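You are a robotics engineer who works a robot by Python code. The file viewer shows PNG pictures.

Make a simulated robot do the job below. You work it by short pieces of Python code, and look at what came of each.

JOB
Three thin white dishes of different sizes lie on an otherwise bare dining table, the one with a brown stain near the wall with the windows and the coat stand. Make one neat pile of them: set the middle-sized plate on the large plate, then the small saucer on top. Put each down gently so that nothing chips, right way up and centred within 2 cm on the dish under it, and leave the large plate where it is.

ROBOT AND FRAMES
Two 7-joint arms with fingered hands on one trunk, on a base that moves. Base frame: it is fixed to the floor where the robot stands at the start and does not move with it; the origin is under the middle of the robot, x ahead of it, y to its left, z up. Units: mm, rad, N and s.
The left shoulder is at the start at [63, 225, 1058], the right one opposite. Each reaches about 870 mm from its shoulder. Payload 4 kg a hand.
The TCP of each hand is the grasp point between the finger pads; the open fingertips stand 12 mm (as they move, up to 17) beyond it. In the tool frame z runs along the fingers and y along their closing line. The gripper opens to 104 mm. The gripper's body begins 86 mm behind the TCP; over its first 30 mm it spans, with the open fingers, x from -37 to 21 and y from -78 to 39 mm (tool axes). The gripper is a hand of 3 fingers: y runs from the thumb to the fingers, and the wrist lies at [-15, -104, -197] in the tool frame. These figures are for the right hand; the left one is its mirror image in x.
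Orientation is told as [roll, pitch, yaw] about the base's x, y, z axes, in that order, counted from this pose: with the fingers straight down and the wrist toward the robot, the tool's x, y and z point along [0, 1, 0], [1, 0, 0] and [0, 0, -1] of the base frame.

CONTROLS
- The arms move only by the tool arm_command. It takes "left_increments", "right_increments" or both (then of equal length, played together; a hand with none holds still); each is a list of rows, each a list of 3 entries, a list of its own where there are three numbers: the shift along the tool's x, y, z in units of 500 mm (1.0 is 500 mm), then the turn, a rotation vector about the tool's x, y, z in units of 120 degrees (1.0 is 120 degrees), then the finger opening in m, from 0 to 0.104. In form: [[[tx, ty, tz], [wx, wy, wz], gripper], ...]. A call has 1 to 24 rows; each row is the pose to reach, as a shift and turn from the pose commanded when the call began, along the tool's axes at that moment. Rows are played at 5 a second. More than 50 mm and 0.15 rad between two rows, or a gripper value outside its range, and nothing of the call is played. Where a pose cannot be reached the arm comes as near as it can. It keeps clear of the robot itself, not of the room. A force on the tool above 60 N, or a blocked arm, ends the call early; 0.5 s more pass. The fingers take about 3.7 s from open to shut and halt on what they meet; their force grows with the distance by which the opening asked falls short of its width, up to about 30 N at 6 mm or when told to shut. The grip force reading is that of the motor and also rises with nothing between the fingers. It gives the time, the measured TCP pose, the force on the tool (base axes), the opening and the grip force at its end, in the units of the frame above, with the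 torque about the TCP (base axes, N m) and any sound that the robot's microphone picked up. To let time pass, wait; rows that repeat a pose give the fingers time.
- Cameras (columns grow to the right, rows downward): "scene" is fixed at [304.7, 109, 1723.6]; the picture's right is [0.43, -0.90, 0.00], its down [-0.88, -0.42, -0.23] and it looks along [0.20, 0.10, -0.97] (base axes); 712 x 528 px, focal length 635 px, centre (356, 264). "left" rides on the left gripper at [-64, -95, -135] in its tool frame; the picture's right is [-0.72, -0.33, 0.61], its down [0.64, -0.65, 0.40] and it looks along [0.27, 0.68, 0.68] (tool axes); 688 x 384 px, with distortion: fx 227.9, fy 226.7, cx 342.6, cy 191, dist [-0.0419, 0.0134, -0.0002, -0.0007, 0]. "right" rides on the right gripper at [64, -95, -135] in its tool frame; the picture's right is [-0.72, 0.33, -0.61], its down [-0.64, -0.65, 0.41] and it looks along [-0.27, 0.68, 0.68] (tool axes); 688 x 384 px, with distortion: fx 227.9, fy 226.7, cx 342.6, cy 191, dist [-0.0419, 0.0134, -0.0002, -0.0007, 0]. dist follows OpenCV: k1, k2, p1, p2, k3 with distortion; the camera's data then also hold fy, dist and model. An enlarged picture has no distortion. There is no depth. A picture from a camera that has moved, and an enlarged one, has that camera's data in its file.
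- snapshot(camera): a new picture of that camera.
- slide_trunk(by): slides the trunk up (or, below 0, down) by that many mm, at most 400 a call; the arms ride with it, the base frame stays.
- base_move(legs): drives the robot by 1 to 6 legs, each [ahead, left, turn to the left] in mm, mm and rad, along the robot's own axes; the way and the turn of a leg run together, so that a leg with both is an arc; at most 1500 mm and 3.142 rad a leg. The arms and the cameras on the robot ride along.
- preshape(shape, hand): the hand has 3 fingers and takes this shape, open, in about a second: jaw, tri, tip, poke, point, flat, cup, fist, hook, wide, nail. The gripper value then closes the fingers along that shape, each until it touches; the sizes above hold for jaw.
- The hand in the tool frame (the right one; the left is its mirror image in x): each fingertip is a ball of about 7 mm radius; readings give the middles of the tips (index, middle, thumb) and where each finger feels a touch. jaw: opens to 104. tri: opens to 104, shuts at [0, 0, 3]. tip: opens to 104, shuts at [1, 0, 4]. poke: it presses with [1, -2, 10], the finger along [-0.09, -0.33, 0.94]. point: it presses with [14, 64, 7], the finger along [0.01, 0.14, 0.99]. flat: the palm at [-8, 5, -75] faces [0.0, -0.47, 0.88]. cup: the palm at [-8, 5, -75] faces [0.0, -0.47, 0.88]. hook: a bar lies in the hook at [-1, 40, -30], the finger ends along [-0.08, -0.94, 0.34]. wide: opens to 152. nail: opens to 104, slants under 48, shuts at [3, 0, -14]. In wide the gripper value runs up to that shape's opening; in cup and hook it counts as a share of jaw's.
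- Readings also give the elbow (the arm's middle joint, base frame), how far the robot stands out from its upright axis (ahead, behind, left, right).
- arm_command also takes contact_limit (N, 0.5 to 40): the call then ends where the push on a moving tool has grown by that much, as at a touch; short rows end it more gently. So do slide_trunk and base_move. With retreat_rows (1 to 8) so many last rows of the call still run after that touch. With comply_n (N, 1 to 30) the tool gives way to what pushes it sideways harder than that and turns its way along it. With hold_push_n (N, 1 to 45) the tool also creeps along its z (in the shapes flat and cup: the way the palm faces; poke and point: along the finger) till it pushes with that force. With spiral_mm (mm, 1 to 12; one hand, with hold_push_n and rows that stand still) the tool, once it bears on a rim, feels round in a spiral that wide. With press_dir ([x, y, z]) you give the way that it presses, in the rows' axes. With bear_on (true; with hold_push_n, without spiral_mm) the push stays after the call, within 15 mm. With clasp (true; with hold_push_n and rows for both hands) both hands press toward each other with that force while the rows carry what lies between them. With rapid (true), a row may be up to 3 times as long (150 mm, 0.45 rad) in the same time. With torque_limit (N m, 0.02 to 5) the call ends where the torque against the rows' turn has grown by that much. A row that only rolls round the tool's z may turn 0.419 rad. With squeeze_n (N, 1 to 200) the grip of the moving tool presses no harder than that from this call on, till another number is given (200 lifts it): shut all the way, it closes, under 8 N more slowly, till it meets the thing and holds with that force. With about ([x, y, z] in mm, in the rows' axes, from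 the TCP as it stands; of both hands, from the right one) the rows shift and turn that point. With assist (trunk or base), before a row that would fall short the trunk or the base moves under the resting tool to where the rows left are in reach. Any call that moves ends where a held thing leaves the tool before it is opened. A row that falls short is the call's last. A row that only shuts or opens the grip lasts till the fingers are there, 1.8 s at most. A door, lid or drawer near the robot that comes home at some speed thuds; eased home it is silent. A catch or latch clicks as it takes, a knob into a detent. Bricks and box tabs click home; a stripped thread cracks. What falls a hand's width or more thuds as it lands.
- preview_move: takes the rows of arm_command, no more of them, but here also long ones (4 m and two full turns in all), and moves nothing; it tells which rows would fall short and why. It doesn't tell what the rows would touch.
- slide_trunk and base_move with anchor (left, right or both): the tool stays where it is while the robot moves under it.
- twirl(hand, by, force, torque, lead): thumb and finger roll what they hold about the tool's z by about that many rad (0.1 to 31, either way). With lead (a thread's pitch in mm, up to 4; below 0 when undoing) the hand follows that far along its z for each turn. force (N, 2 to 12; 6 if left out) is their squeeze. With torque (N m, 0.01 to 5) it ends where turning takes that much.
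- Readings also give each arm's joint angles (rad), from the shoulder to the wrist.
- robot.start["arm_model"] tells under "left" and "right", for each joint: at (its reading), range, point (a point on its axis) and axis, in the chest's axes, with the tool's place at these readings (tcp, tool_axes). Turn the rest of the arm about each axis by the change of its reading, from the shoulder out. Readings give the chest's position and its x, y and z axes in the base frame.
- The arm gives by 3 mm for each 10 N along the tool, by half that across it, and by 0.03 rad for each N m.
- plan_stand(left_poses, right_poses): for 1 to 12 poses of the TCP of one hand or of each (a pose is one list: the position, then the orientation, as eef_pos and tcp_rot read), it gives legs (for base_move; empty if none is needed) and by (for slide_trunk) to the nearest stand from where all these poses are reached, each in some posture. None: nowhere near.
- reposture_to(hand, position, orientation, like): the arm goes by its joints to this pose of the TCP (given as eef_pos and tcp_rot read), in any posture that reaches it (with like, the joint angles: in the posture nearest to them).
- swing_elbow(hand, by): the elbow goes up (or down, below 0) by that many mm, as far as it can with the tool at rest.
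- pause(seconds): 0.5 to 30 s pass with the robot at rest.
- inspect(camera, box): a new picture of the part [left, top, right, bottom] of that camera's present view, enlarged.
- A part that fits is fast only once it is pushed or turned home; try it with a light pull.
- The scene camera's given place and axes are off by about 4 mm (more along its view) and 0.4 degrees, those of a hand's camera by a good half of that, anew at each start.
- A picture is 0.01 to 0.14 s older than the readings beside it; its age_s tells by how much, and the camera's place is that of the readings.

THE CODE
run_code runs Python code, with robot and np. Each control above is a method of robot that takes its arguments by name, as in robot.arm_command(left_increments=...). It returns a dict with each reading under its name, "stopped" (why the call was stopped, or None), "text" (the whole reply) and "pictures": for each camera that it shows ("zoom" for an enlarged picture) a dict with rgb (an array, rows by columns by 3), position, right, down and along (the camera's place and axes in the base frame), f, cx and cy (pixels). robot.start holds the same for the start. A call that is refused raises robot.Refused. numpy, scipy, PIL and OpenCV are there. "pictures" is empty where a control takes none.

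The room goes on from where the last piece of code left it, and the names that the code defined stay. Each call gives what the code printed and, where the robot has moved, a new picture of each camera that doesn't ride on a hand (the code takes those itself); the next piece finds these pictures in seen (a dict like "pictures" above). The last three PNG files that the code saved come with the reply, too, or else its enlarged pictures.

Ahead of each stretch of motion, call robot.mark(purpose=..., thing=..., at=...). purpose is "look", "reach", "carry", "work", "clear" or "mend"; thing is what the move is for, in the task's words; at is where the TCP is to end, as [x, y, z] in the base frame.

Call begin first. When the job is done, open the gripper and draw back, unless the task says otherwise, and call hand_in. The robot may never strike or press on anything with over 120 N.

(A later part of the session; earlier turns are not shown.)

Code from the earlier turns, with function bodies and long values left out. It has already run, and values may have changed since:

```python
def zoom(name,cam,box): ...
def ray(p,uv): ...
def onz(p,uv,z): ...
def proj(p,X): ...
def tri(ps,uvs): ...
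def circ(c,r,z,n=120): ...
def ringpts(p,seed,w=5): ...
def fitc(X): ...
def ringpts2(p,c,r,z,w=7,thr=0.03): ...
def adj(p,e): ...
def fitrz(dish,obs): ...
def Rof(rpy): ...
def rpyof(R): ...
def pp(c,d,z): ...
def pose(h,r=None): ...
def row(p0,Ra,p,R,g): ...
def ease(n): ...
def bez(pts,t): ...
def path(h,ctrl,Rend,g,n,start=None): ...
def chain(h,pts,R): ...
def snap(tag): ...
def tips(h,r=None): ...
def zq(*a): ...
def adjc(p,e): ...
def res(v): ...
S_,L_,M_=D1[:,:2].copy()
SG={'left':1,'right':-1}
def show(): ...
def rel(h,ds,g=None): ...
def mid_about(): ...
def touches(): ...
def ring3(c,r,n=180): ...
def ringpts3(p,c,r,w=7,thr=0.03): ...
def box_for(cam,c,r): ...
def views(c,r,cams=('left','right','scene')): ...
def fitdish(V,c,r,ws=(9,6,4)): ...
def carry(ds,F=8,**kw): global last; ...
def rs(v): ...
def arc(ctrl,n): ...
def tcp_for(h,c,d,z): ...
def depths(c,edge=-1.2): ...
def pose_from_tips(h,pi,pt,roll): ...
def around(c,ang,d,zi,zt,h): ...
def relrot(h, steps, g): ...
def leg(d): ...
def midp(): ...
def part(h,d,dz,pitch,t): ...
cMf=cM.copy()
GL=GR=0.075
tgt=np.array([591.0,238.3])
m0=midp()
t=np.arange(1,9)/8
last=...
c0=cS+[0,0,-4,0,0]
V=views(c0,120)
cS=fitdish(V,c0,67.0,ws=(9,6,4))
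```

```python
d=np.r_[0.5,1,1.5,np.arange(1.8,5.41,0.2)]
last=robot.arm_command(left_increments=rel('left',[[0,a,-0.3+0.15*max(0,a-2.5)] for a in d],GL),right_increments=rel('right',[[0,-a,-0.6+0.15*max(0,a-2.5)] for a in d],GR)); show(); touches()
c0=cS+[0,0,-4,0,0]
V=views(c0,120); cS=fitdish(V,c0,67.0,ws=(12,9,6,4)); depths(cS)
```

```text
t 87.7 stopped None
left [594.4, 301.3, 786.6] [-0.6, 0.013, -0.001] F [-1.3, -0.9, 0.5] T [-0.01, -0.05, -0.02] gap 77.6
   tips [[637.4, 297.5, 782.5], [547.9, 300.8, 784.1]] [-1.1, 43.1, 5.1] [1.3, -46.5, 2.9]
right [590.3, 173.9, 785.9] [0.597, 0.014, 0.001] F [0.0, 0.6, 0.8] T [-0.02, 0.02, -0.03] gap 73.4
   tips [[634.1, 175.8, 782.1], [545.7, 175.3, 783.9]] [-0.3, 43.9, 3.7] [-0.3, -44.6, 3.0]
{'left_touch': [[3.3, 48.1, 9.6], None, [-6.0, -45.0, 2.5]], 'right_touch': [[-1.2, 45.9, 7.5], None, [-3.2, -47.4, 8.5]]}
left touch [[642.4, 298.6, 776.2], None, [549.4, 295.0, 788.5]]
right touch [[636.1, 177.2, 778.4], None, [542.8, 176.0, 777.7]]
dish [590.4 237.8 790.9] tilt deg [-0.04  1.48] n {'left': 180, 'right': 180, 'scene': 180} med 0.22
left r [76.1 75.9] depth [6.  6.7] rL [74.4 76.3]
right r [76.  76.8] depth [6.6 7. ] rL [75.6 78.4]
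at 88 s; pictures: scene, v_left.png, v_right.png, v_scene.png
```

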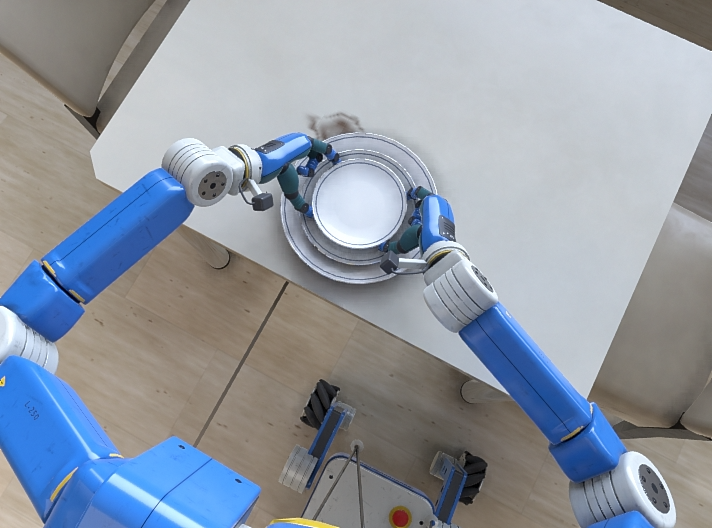

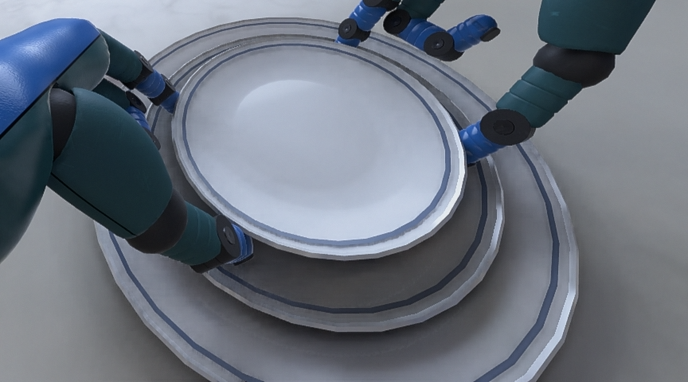

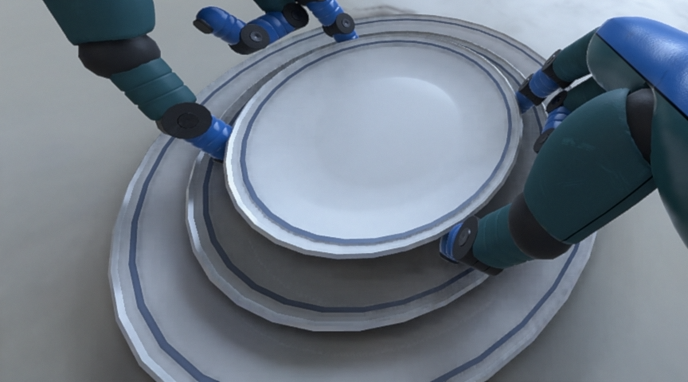

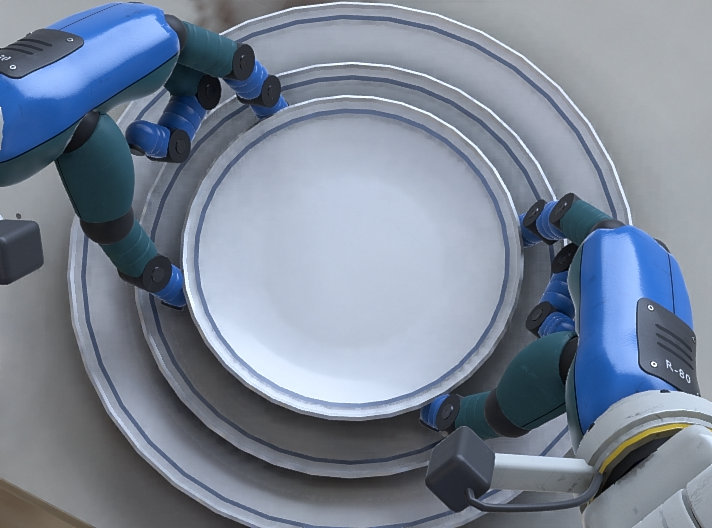

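```python
d=np.arange(1,23)*0.22
last=robot.arm_command(left_increments=rel('left',[[0,a,0.2+0.18*a] for a in d],GL),right_increments=rel('right',[[0,-a,0.3+0.18*a] for a in d],GR)); show(); touches()
c0=cS+[0,0,-4,0,0]; c0[3:]=0
V=views(c0,120); cS=fitdish(V,c0,67.0,ws=(12,9,6,4)); depths(cS)
```

```text
t 89.5 stopped stopped in row 8 (right hand): the held thing left the tool; the commanded pose is now the measured one
left [592.8, 304.0, 787.3] [-0.6, 0.015, 0.001] F [-0.8, 0.8, 0.9] T [-0.03, -0.05, -0.03] gap 77.5
   tips [[635.8, 300.3, 783.1], [546.3, 303.4, 784.9]] [-1.1, 43.1, 5.1] [1.3, -46.5, 2.9]
right [591.2, 171.9, 786.9] [0.597, 0.016, 0.001] F [0.2, -0.7, -0.1] T [0.0, -0.03, 0.0] gap 74.1
   tips [[636.6, 174.2, 783.1], [546.6, 173.3, 785.0]] [0.1, 45.5, 3.8] [-0.3, -44.6, 3.0]
{'left_touch': [[4.2, 47.5, 11.8], None, [-6.3, -44.9, 2.9]], 'stopped in row 8 (right hand)': 'the held thing left the tool; the commanded pose is now the measured one'}
left touch [[640.1, 300.9, 774.5], None, [547.9, 297.1, 789.1]]
right touch []
dish [591.1 239.3 785.6] tilt deg [2.55 1.  ] n {'left': 180, 'right': 180, 'scene': 180} med 0.32
left r [75.6 78.1] depth [3.3 3.2] rL [75.7 79.4]
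right r [79.5 79.6] depth [-2.4 -2.7] rL [78.3 79.6]
at 90 s; pictures: scene, v_left.png, v_right.png, v_scene.png
```

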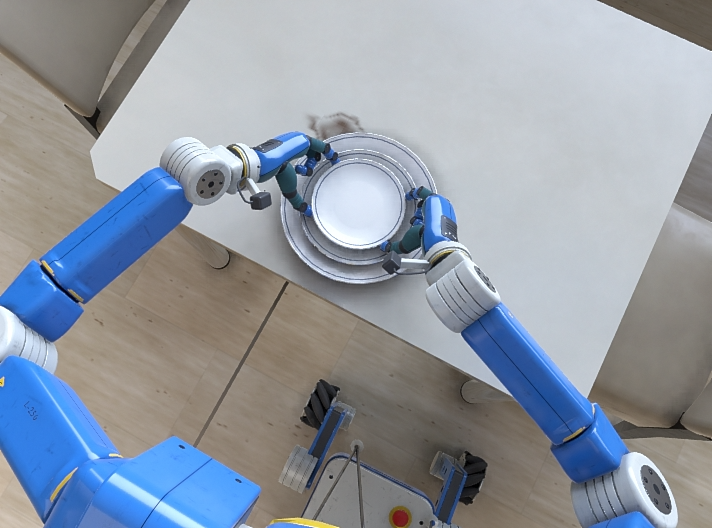

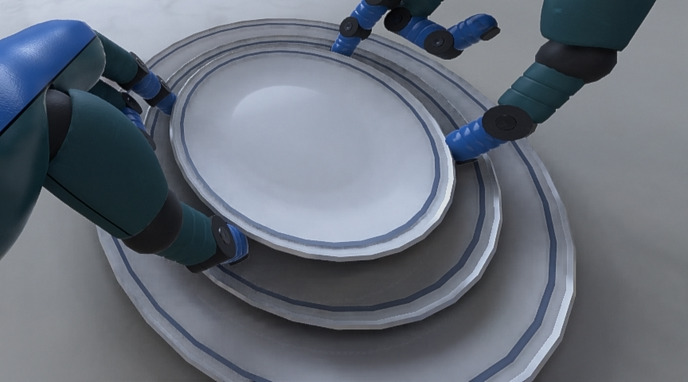

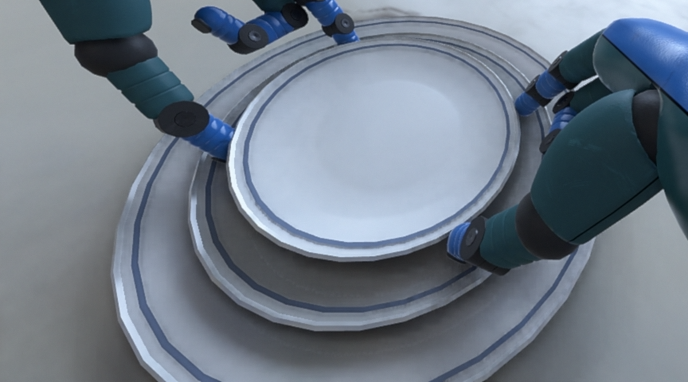

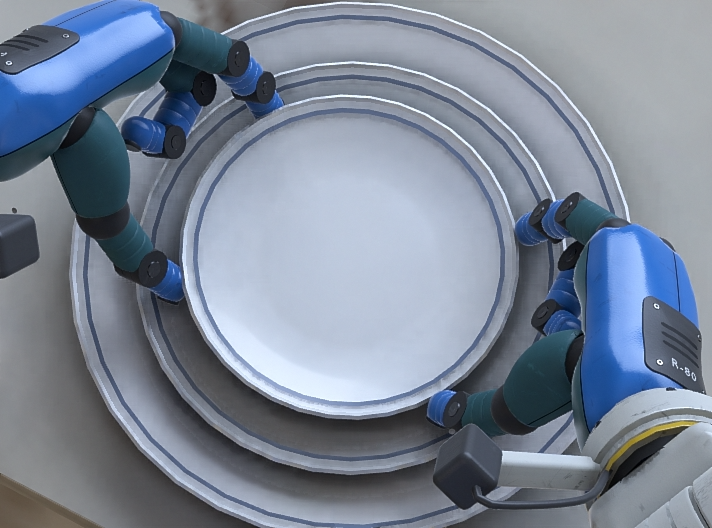

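```python
robot.mark(purpose='clear',thing='small saucer',at=[592,312,791])
d=np.array([.25,.5,.75,1,1.3,1.6,2,2.4,2.9,3.5,4.3,5.5,7.5])
last=robot.arm_command(left_increments=rel('left',[[-0.2*a,a,0.2+0.22*a+max(0,a-3.5)*0.3] for a in d],GL),right_increments=rel('right',[[0,-a,0.8*a] for a in d],GR)); show(); touches()
c0=cS+[0,0,-1.5,0,0]; c0[3:]=0
V=views(c0,120); cS=fitdish(V,c0,67.0,ws=(12,9,6,4)); depths(cS)
```

```text
t 90.5 stopped stopped in row 4 (left hand): the held thing left the tool; the commanded pose is now the measured one
left [592.3, 305.3, 787.9] [-0.601, 0.016, 0.002] F [0.0, 0.2, 0.1] T [0.0, 0.03, -0.01] gap 77.4
   tips [[635.6, 303.1, 783.4], [545.5, 303.9, 785.5]] [0.3, 43.4, 4.4] [0.7, -46.8, 3.3]
right [593.2, 170.4, 788.0] [0.597, 0.016, 0.001] F [0.0, -0.3, 0.4] T [-0.02, 0.02, -0.01] gap 74.1
   tips [[638.6, 172.7, 784.2], [548.6, 171.8, 786.1]] [0.1, 45.5, 3.8] [-0.3, -44.6, 3.0]
{'left_touch': [[4.6, 48.7, 11.0], None, None], 'stopped in row 4 (left hand)': 'the held thing left the tool; the commanded pose is now the measured one'}
left touch [[640.8, 303.0, 775.4], None, None]
right touch []
dish [591.3 238.  784.1] tilt deg [-0.71 -0.1 ] n {'left': 180, 'right': 180, 'scene': 180} med 0.36
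left r [78.8 80.2] depth [-1.2 -3.5] rL [77.9 80.3]
right r [80.7 78.8] depth [-0.4 -2.4] rL [80.7 79.7]
at 91 s; pictures: scene, v_left.png, v_right.png, v_scene.png
```

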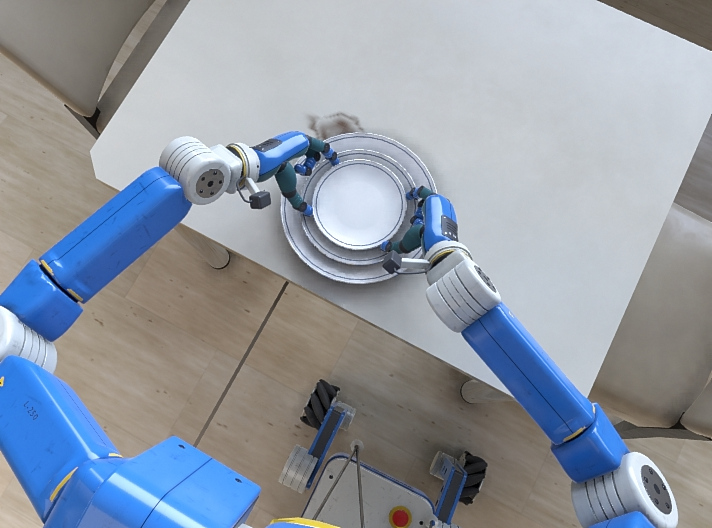

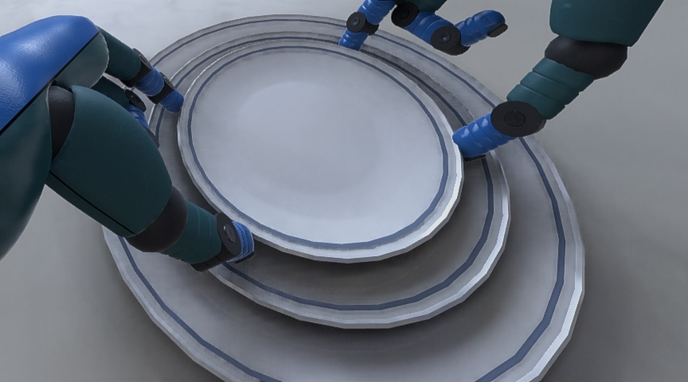

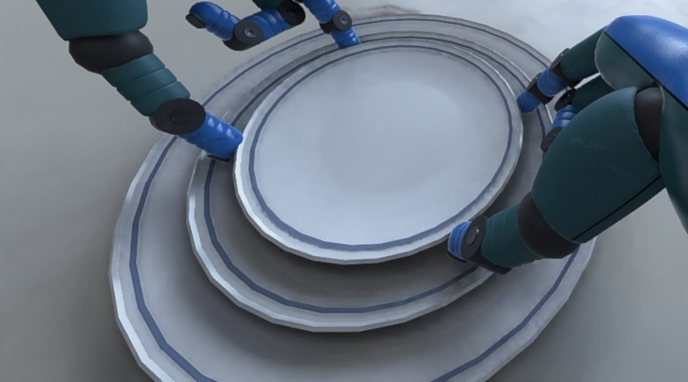

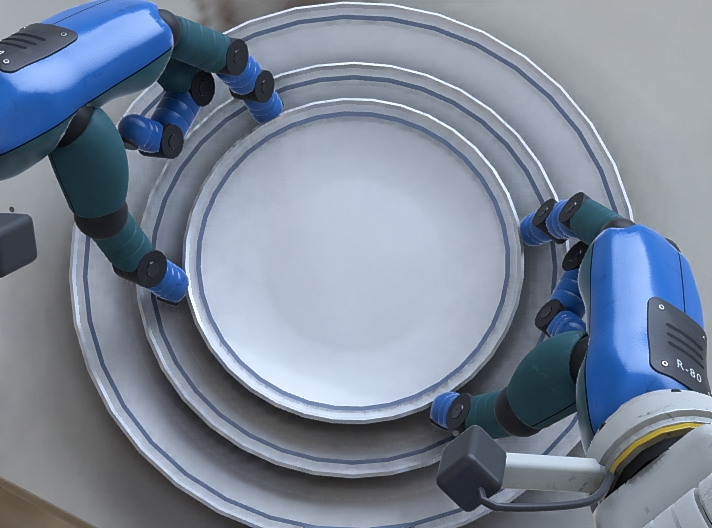

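```python
rows={}
for h in SG:
    p0,Ra=pose(h); s_=SG[h]
    ds=arc([[0,0,0],[0,s_*25,55],[-20,s_*60,120],[-70,s_*110,160]],12)
    rows[h]=[row(p0,Ra,p0+d,Ra,GL if i<2 else 0.104) for i,d in enumerate(ds)]
pv=robot.preview_move(left_increments=rows['left'],right_increments=rows['right'])['text']; print(pv)
if pv.startswith('every row'):
    robot.mark(purpose='clear',thing='small saucer',at=(pose('right')[0]+[-70,-110,160]).tolist())
    last=robot.arm_command(left_increments=rows['left'],right_increments=rows['right']); show()
    V=views([*L_,775,0,0],135)
    cS=fitdish(V,cS,67.0,ws=(6,4)); cM=fitdish(V,cMf,87.7,ws=(6,4)); cL=fitdish(V,[*L_,771.4,0,0],117.8,ws=(6,4))
    print('M-L',np.linalg.norm(cM[:2]-cL[:2]),'S-M',np.linalg.norm(cS[:2]-cM[:2]),'L moved',np.linalg.norm(cL[:2]-L_))
```

```text
every row is in reach
left fingertips at the last pose, as now bent (base frame): [[566.0, 413.0, 943.0], [520.0, 450.0, 984.0], [475.0, 414.0, 946.0]]
right fingertips at the last pose, as now bent (base frame): [[567.0, 63.0, 944.0], [518.0, 27.0, 981.0], [477.0, 63.0, 946.0]]
t 93.3 stopped None
left [523.6, 417.7, 947.6] [-0.601, 0.016, 0.004] F [0.4, -0.8, -0.3] T [-0.01, -0.03, -0.01] gap 98.0
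   tips [[581.3, 416.1, 944.7], [464.8, 416.8, 948.1]] [-0.4, 57.7, 2.7] [-0.3, -58.8, 0.8]
right [522.6, 63.7, 947.6] [0.597, 0.016, 0.001] F [-0.2, -0.6, -0.9] T [-0.03, 0.03, -0.02] gap 92.5
   tips [[581.2, 64.9, 944.9], [463.7, 64.5, 947.6]] [0.0, 58.6, 2.1] [0.2, -58.9, 1.3]
{}
dish [590.6 238.3 786. ] tilt deg [0.11 0.46] n {'left': 180, 'right': 157, 'scene': 180} med 0.3
dish [590.  238.  778.2] tilt deg [0.1  0.16] n {'left': 180, 'right': 156, 'scene': 180} med 0.29
dish [592.  238.3 772. ] tilt deg [0.06 0.3 ] n {'left': 180, 'right': 156, 'scene': 180} med 0.31
M-L 2.0369842338668778 S-M 0.6911938175021357 L moved 0.2569625838205103
at 94 s; pictures: scene, v_left.png, v_right.png, v_scene.png
```

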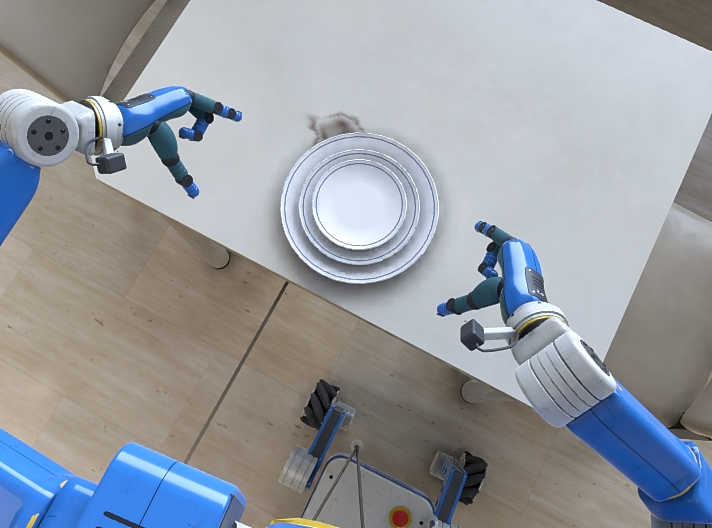

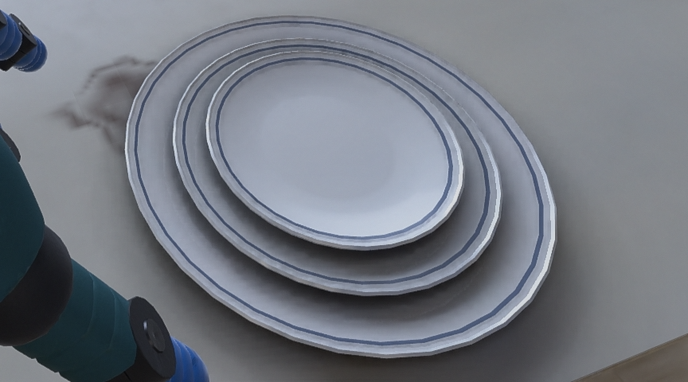

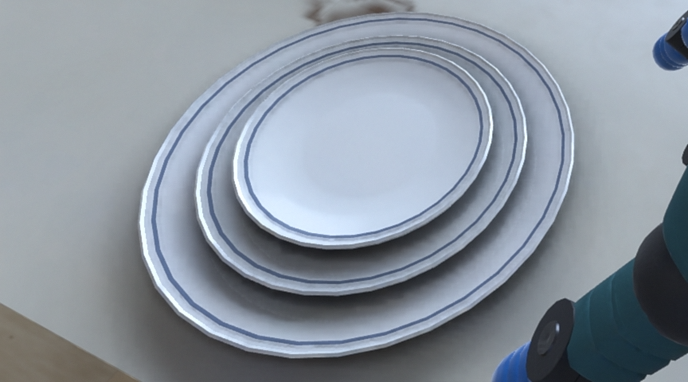

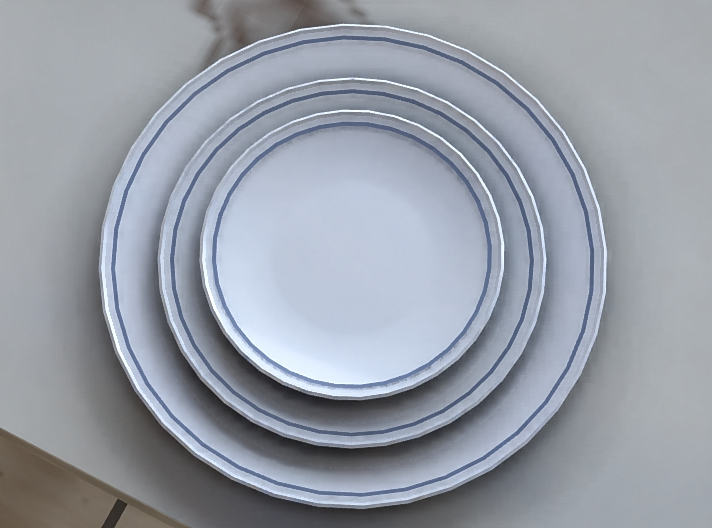

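Request:
hand_in()

```text
Handed in.
```

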